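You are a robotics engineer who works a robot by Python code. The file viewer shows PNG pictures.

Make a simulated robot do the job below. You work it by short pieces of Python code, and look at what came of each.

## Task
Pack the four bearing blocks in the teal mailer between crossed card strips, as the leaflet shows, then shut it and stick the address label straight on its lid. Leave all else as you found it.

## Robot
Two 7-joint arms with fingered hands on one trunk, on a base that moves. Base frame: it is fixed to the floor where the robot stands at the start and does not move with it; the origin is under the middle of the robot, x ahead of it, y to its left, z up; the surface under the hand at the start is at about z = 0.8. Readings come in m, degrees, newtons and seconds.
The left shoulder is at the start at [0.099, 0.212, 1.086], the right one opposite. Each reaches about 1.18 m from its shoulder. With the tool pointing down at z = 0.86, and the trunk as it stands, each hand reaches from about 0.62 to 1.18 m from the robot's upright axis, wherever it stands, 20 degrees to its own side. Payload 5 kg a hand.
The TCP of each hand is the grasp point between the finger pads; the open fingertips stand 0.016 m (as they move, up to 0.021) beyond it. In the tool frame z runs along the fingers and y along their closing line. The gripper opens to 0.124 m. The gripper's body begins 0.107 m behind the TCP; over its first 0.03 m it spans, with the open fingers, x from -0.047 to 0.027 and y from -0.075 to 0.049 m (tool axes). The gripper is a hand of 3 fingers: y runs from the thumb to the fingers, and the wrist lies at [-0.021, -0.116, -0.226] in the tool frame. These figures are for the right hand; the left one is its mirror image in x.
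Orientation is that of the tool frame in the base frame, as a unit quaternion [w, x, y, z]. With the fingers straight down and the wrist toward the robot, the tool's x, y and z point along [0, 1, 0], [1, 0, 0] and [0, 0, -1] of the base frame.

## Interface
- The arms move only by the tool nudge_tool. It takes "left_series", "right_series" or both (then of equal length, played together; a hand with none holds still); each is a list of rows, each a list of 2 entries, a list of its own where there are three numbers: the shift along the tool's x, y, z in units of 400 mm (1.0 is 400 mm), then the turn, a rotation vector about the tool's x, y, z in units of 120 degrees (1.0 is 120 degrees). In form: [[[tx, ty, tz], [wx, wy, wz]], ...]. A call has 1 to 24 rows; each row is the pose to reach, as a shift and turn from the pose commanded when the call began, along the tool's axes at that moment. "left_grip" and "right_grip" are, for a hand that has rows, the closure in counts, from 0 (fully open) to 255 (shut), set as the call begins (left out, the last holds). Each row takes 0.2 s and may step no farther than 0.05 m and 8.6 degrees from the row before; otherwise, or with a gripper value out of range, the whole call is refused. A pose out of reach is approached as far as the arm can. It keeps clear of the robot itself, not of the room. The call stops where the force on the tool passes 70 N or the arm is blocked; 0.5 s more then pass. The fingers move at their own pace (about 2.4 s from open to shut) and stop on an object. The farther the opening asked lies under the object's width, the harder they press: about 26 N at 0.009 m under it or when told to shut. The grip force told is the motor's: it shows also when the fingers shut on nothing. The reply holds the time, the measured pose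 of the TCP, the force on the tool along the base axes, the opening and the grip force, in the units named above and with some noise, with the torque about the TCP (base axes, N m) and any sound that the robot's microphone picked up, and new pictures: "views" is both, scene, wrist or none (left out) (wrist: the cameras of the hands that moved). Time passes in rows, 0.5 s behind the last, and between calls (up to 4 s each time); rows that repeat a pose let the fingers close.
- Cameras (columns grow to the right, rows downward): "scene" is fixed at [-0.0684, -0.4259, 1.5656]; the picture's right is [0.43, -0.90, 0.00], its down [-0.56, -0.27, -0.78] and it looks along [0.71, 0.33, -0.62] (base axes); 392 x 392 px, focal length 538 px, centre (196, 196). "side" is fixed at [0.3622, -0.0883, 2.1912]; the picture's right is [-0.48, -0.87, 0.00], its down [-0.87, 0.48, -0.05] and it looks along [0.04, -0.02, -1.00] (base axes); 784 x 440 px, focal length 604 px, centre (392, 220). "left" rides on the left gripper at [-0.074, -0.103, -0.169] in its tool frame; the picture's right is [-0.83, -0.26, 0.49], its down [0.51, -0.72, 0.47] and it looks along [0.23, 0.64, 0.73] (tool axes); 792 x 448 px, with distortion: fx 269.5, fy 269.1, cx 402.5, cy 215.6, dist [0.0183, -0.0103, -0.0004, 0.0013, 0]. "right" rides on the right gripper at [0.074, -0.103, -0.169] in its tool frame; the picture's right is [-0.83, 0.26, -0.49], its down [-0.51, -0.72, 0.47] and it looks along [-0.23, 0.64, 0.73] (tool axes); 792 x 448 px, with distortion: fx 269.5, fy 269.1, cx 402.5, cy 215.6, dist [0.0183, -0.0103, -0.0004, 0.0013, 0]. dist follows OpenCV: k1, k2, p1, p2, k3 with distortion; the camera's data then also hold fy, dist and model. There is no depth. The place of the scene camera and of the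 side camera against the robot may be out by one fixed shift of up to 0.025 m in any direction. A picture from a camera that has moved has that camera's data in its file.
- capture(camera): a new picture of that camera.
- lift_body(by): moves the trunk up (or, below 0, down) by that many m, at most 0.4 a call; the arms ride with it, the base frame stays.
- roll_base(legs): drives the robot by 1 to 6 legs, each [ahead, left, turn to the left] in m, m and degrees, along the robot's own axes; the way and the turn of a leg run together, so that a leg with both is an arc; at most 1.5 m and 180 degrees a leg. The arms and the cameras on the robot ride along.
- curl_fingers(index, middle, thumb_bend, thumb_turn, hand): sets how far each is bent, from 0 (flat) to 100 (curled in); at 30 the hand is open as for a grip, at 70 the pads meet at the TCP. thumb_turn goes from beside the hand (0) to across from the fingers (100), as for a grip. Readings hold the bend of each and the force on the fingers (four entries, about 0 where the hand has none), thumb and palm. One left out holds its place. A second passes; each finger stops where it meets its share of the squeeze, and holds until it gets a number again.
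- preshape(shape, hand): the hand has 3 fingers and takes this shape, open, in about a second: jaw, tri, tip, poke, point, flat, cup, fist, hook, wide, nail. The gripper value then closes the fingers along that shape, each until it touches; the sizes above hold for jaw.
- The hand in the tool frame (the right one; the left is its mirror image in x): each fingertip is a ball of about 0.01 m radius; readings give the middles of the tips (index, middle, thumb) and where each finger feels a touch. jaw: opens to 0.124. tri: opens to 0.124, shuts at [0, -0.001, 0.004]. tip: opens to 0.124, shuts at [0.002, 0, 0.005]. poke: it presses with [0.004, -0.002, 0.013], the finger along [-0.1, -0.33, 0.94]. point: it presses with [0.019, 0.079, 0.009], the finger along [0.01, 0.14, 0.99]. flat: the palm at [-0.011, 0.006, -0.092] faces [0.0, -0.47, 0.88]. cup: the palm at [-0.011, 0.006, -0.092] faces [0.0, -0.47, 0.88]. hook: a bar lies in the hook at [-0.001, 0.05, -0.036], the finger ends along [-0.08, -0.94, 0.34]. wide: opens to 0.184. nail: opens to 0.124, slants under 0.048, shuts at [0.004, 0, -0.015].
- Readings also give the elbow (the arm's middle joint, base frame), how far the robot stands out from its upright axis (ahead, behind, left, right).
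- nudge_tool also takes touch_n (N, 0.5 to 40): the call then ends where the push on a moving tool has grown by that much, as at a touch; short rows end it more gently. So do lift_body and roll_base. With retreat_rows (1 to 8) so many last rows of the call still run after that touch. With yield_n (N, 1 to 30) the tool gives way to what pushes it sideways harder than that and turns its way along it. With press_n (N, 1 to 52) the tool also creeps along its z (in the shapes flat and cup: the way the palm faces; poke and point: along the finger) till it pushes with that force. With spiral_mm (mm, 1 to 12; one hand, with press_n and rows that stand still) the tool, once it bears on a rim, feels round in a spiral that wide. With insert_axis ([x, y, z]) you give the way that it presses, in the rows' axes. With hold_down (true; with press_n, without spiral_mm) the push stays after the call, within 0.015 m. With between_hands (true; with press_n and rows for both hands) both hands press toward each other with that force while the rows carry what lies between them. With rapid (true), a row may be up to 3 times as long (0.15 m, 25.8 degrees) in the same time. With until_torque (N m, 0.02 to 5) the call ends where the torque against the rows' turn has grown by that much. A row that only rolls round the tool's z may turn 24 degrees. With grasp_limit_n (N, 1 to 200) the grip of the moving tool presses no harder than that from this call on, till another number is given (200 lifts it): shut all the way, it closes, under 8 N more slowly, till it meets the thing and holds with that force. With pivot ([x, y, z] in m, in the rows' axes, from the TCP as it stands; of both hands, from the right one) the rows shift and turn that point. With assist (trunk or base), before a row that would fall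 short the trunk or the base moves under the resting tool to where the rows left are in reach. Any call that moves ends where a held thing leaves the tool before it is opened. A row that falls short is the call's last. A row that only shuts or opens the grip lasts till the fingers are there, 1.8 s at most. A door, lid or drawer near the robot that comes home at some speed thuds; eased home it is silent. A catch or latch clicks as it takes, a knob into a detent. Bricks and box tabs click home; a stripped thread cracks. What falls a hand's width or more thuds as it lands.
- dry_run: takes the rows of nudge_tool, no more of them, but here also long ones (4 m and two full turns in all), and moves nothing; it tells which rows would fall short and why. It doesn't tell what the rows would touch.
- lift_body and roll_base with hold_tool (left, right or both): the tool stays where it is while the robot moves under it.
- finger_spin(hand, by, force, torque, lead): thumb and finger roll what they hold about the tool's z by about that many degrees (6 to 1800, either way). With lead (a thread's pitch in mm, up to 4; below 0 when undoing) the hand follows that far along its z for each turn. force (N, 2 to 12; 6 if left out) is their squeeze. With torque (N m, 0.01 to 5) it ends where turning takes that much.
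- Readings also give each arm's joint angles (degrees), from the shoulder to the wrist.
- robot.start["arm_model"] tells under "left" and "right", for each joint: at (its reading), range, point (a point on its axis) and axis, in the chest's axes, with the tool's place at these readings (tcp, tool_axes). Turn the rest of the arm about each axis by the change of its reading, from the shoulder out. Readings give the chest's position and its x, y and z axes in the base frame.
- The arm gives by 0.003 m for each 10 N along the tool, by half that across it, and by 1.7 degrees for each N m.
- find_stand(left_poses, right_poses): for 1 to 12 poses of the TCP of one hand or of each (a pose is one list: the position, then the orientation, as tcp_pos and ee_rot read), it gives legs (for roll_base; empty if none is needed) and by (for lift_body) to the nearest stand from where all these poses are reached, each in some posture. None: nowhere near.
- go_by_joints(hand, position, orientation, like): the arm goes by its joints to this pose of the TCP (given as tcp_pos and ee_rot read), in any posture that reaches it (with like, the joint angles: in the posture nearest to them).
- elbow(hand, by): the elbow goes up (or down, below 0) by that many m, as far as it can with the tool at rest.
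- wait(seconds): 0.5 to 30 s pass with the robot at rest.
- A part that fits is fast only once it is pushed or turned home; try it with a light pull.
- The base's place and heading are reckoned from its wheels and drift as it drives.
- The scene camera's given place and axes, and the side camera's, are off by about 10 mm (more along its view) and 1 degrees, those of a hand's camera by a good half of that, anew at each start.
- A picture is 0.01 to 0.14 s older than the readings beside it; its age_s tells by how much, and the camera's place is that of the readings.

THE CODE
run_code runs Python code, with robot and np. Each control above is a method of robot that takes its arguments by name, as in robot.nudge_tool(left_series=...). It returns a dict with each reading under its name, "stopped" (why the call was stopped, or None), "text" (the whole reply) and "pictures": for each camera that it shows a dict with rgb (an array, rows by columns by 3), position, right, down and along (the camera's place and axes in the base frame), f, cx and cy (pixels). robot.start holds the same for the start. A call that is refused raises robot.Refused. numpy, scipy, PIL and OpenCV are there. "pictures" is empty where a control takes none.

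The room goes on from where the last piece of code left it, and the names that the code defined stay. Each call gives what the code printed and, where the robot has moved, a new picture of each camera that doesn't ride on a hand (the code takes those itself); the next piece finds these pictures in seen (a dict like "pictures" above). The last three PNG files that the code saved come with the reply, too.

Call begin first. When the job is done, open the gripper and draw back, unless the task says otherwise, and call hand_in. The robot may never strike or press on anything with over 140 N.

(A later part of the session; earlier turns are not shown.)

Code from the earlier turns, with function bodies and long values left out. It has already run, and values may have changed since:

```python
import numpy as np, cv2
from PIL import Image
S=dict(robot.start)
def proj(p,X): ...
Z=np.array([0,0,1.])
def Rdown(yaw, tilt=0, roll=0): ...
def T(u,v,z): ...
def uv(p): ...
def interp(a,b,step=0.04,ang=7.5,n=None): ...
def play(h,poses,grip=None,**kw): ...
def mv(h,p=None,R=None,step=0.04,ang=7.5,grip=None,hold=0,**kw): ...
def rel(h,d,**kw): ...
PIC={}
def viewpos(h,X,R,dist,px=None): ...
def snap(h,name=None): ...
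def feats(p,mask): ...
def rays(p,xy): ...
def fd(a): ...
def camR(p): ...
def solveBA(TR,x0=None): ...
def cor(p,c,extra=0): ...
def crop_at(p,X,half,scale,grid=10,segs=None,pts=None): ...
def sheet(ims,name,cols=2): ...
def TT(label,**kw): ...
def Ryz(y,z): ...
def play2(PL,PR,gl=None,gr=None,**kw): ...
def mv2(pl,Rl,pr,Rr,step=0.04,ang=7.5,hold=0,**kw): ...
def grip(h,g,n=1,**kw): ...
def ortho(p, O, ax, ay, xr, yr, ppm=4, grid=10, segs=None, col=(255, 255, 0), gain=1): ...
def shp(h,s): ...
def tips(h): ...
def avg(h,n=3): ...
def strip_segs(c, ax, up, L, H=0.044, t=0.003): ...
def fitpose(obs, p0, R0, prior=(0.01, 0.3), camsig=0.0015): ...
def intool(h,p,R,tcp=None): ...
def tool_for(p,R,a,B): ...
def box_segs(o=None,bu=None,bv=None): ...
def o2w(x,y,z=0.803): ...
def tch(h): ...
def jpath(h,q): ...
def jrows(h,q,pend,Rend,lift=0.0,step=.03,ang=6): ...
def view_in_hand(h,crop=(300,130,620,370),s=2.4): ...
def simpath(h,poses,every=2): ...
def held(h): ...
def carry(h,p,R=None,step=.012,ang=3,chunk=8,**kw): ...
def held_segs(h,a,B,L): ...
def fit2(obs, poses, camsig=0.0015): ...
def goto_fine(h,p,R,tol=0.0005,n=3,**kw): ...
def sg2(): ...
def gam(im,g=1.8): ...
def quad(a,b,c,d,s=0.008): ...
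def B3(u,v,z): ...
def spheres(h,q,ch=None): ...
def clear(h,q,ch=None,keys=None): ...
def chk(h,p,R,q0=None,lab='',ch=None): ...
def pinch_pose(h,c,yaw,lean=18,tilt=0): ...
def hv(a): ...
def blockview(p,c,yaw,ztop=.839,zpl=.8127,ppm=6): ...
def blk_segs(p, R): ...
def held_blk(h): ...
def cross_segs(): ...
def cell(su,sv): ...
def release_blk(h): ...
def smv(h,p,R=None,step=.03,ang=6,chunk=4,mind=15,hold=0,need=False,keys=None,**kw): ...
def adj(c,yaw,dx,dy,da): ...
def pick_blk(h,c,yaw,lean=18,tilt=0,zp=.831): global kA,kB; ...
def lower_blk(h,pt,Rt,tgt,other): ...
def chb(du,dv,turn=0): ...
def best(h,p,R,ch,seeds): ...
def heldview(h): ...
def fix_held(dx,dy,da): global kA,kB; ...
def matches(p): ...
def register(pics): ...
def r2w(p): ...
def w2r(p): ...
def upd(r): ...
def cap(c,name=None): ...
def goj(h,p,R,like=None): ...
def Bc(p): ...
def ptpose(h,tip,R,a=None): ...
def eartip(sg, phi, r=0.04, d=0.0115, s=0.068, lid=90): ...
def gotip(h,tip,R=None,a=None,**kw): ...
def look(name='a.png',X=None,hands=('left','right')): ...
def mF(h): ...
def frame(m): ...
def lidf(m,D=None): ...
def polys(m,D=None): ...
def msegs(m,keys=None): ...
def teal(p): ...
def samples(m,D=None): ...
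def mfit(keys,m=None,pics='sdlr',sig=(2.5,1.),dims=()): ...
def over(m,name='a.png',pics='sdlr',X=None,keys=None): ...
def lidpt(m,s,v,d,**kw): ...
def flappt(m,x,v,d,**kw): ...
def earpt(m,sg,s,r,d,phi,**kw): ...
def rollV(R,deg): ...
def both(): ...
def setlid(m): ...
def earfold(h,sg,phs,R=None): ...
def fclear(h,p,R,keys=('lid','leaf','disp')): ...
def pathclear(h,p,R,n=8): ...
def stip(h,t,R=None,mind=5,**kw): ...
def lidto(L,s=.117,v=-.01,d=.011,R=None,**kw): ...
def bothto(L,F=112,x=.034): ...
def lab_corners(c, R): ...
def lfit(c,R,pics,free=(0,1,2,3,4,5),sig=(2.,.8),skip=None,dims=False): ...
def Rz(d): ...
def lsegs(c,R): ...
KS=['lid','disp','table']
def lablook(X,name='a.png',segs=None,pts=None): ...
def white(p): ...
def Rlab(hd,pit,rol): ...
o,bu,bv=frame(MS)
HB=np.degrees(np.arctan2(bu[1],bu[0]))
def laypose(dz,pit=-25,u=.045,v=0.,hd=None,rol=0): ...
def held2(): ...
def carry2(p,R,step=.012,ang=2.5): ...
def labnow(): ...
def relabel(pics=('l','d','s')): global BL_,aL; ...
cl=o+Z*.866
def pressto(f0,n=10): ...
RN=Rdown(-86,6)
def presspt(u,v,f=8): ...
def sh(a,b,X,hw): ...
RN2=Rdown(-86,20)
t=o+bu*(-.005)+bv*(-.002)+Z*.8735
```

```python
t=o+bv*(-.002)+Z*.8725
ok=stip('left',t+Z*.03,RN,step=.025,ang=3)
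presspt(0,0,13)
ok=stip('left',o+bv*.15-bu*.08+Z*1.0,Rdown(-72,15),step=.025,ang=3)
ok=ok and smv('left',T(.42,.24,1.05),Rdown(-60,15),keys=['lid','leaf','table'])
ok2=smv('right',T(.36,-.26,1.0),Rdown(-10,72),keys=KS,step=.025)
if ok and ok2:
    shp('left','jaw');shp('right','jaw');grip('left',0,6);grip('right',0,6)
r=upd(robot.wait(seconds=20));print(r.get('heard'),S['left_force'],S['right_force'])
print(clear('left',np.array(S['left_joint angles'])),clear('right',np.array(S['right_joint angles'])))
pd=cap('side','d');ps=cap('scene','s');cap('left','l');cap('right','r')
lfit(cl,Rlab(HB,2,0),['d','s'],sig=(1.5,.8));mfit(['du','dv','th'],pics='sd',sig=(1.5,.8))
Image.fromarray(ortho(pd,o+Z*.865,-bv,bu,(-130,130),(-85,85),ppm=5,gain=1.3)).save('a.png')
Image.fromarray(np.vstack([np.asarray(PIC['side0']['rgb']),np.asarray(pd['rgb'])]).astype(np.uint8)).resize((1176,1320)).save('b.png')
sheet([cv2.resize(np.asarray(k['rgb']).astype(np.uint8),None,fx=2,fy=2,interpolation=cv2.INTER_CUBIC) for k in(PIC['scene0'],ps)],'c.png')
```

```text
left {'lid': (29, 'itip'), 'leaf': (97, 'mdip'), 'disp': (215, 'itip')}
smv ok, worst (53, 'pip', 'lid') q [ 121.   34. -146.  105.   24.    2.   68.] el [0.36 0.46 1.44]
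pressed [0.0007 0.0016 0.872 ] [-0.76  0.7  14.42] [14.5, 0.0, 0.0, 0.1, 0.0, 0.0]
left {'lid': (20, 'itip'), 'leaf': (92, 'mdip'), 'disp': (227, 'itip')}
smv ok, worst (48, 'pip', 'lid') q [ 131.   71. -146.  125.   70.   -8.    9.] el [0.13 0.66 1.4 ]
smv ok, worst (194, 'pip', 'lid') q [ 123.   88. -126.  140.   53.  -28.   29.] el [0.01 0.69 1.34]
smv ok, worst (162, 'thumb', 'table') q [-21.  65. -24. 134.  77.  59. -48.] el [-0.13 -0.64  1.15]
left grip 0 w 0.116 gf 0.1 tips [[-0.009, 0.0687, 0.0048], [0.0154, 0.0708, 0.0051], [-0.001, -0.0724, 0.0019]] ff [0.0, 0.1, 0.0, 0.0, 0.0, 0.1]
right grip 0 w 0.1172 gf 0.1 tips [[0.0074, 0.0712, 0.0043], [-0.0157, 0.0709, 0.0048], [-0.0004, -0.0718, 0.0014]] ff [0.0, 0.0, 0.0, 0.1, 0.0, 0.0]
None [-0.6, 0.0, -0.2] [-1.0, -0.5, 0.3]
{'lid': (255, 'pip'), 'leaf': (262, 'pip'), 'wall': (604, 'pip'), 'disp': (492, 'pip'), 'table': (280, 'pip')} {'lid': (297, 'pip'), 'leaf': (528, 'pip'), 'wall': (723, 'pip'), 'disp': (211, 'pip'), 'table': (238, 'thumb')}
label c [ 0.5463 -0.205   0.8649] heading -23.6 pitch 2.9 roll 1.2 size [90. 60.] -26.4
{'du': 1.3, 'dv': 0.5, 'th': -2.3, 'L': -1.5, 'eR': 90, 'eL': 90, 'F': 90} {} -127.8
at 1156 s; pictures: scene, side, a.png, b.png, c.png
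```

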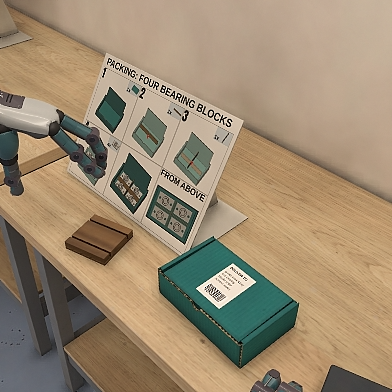

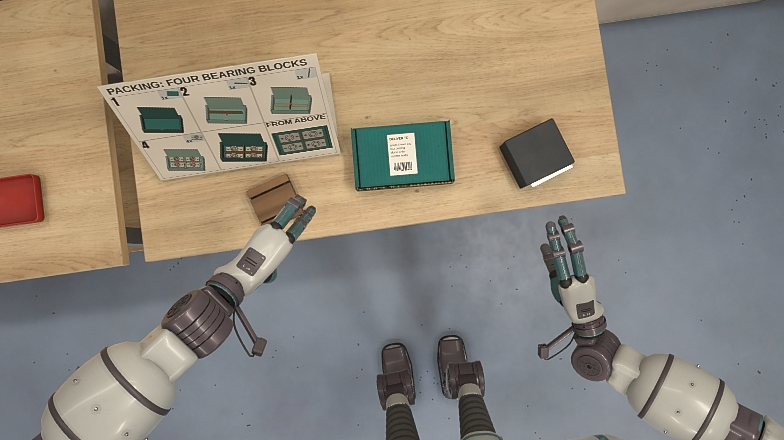

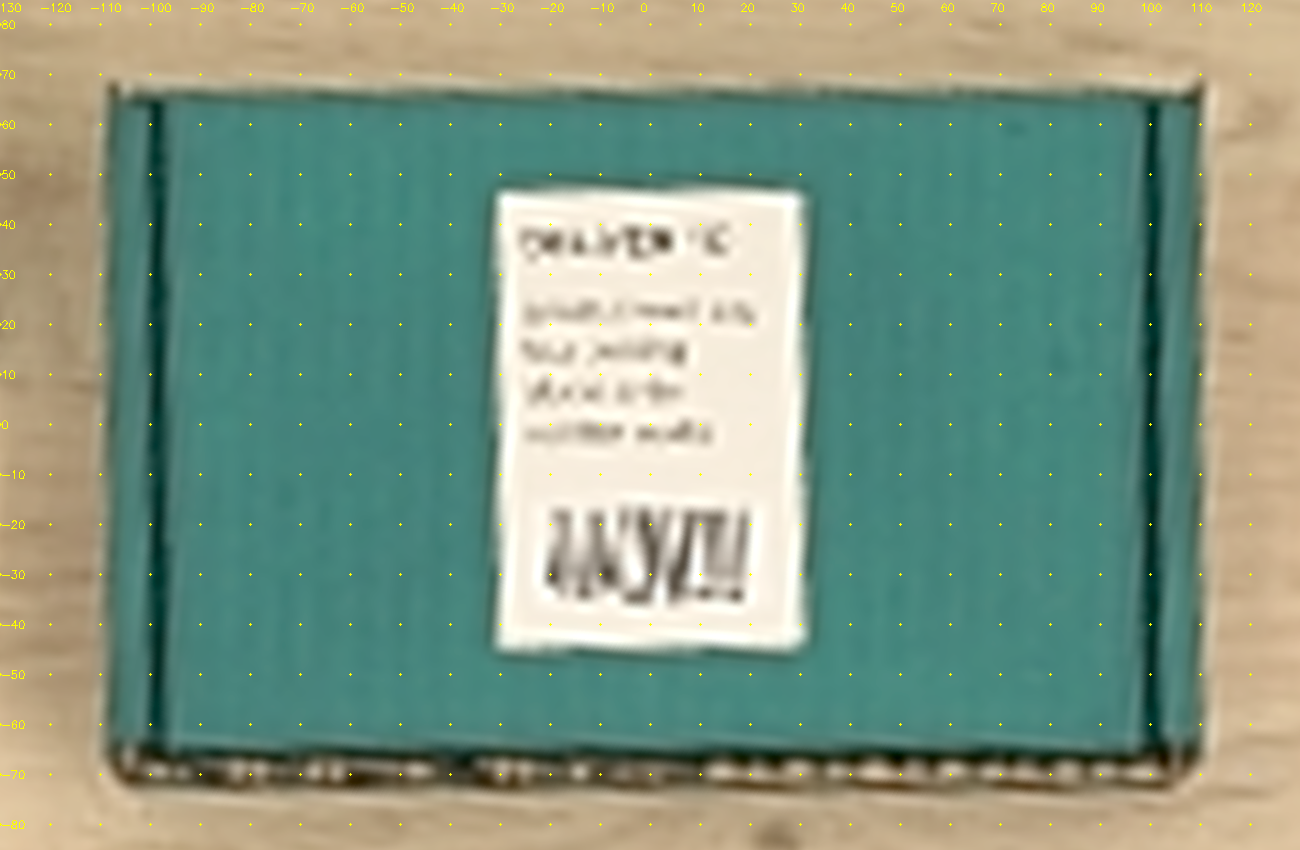

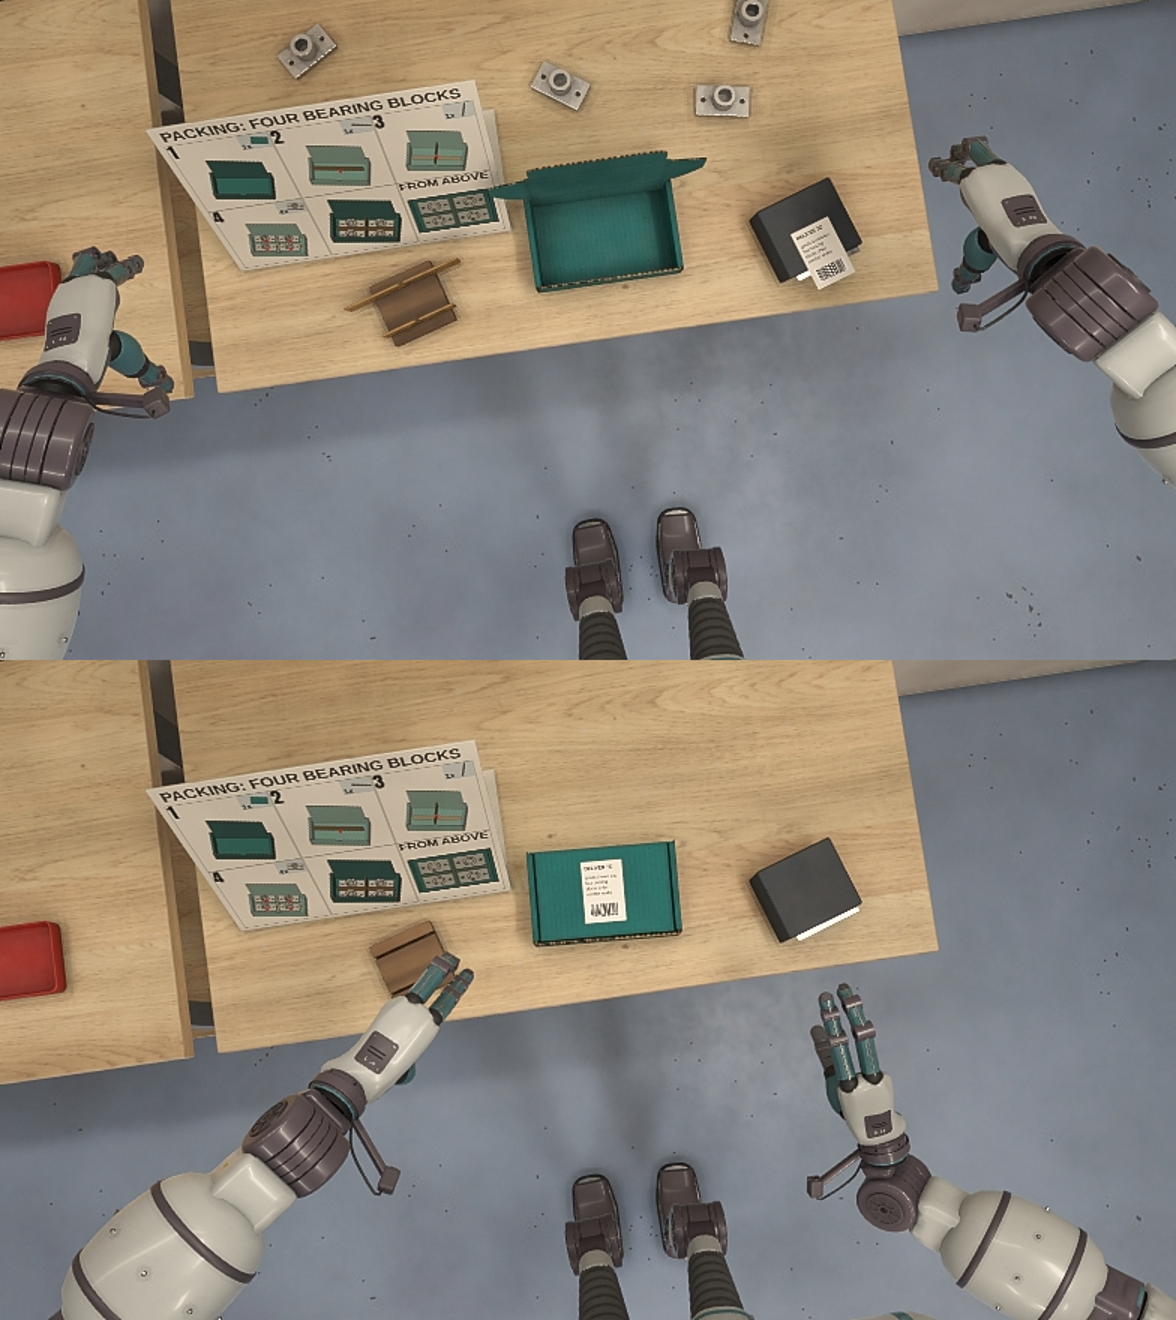

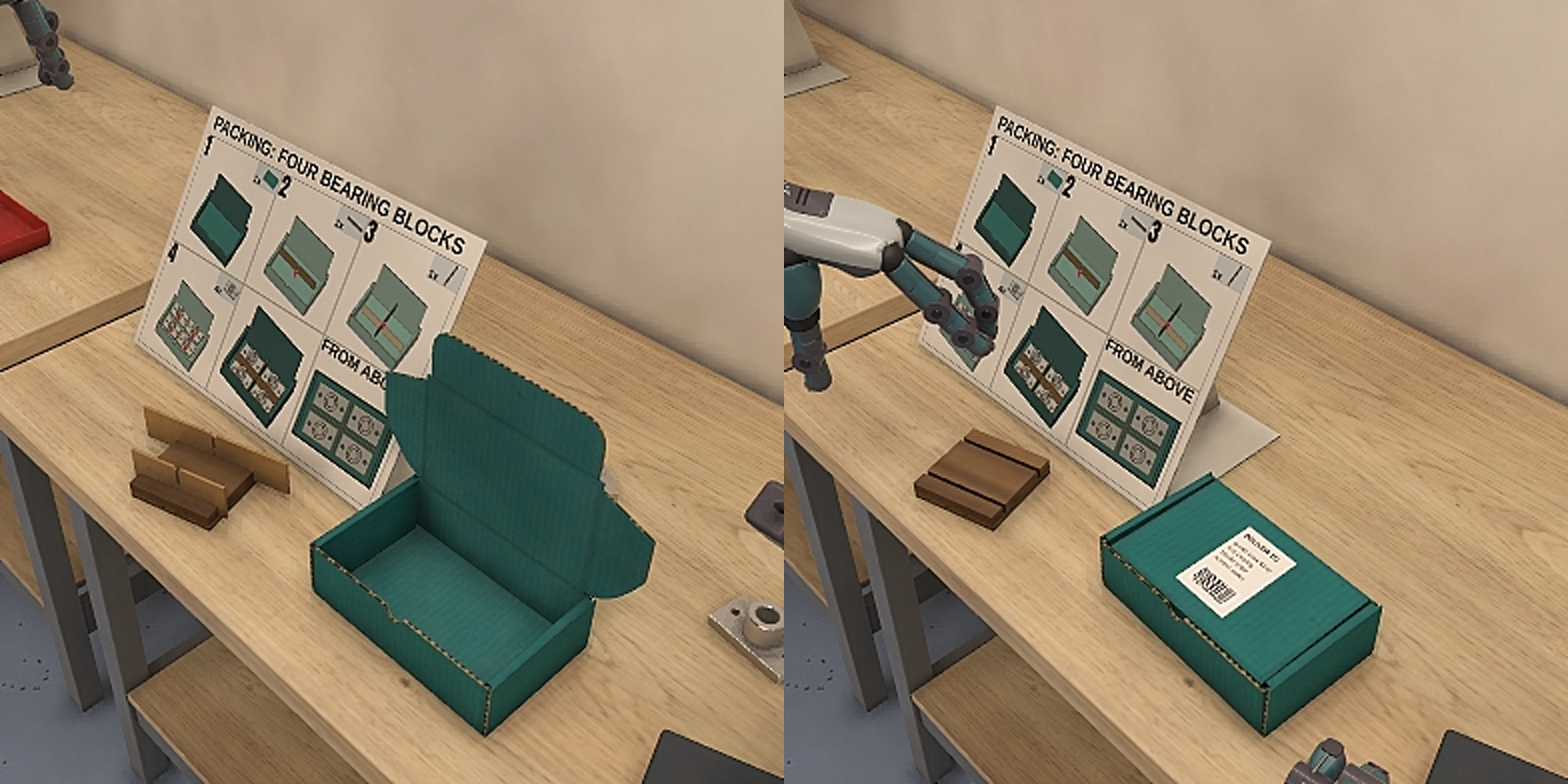

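Request:
hand_in()

```text
Handed in.
```

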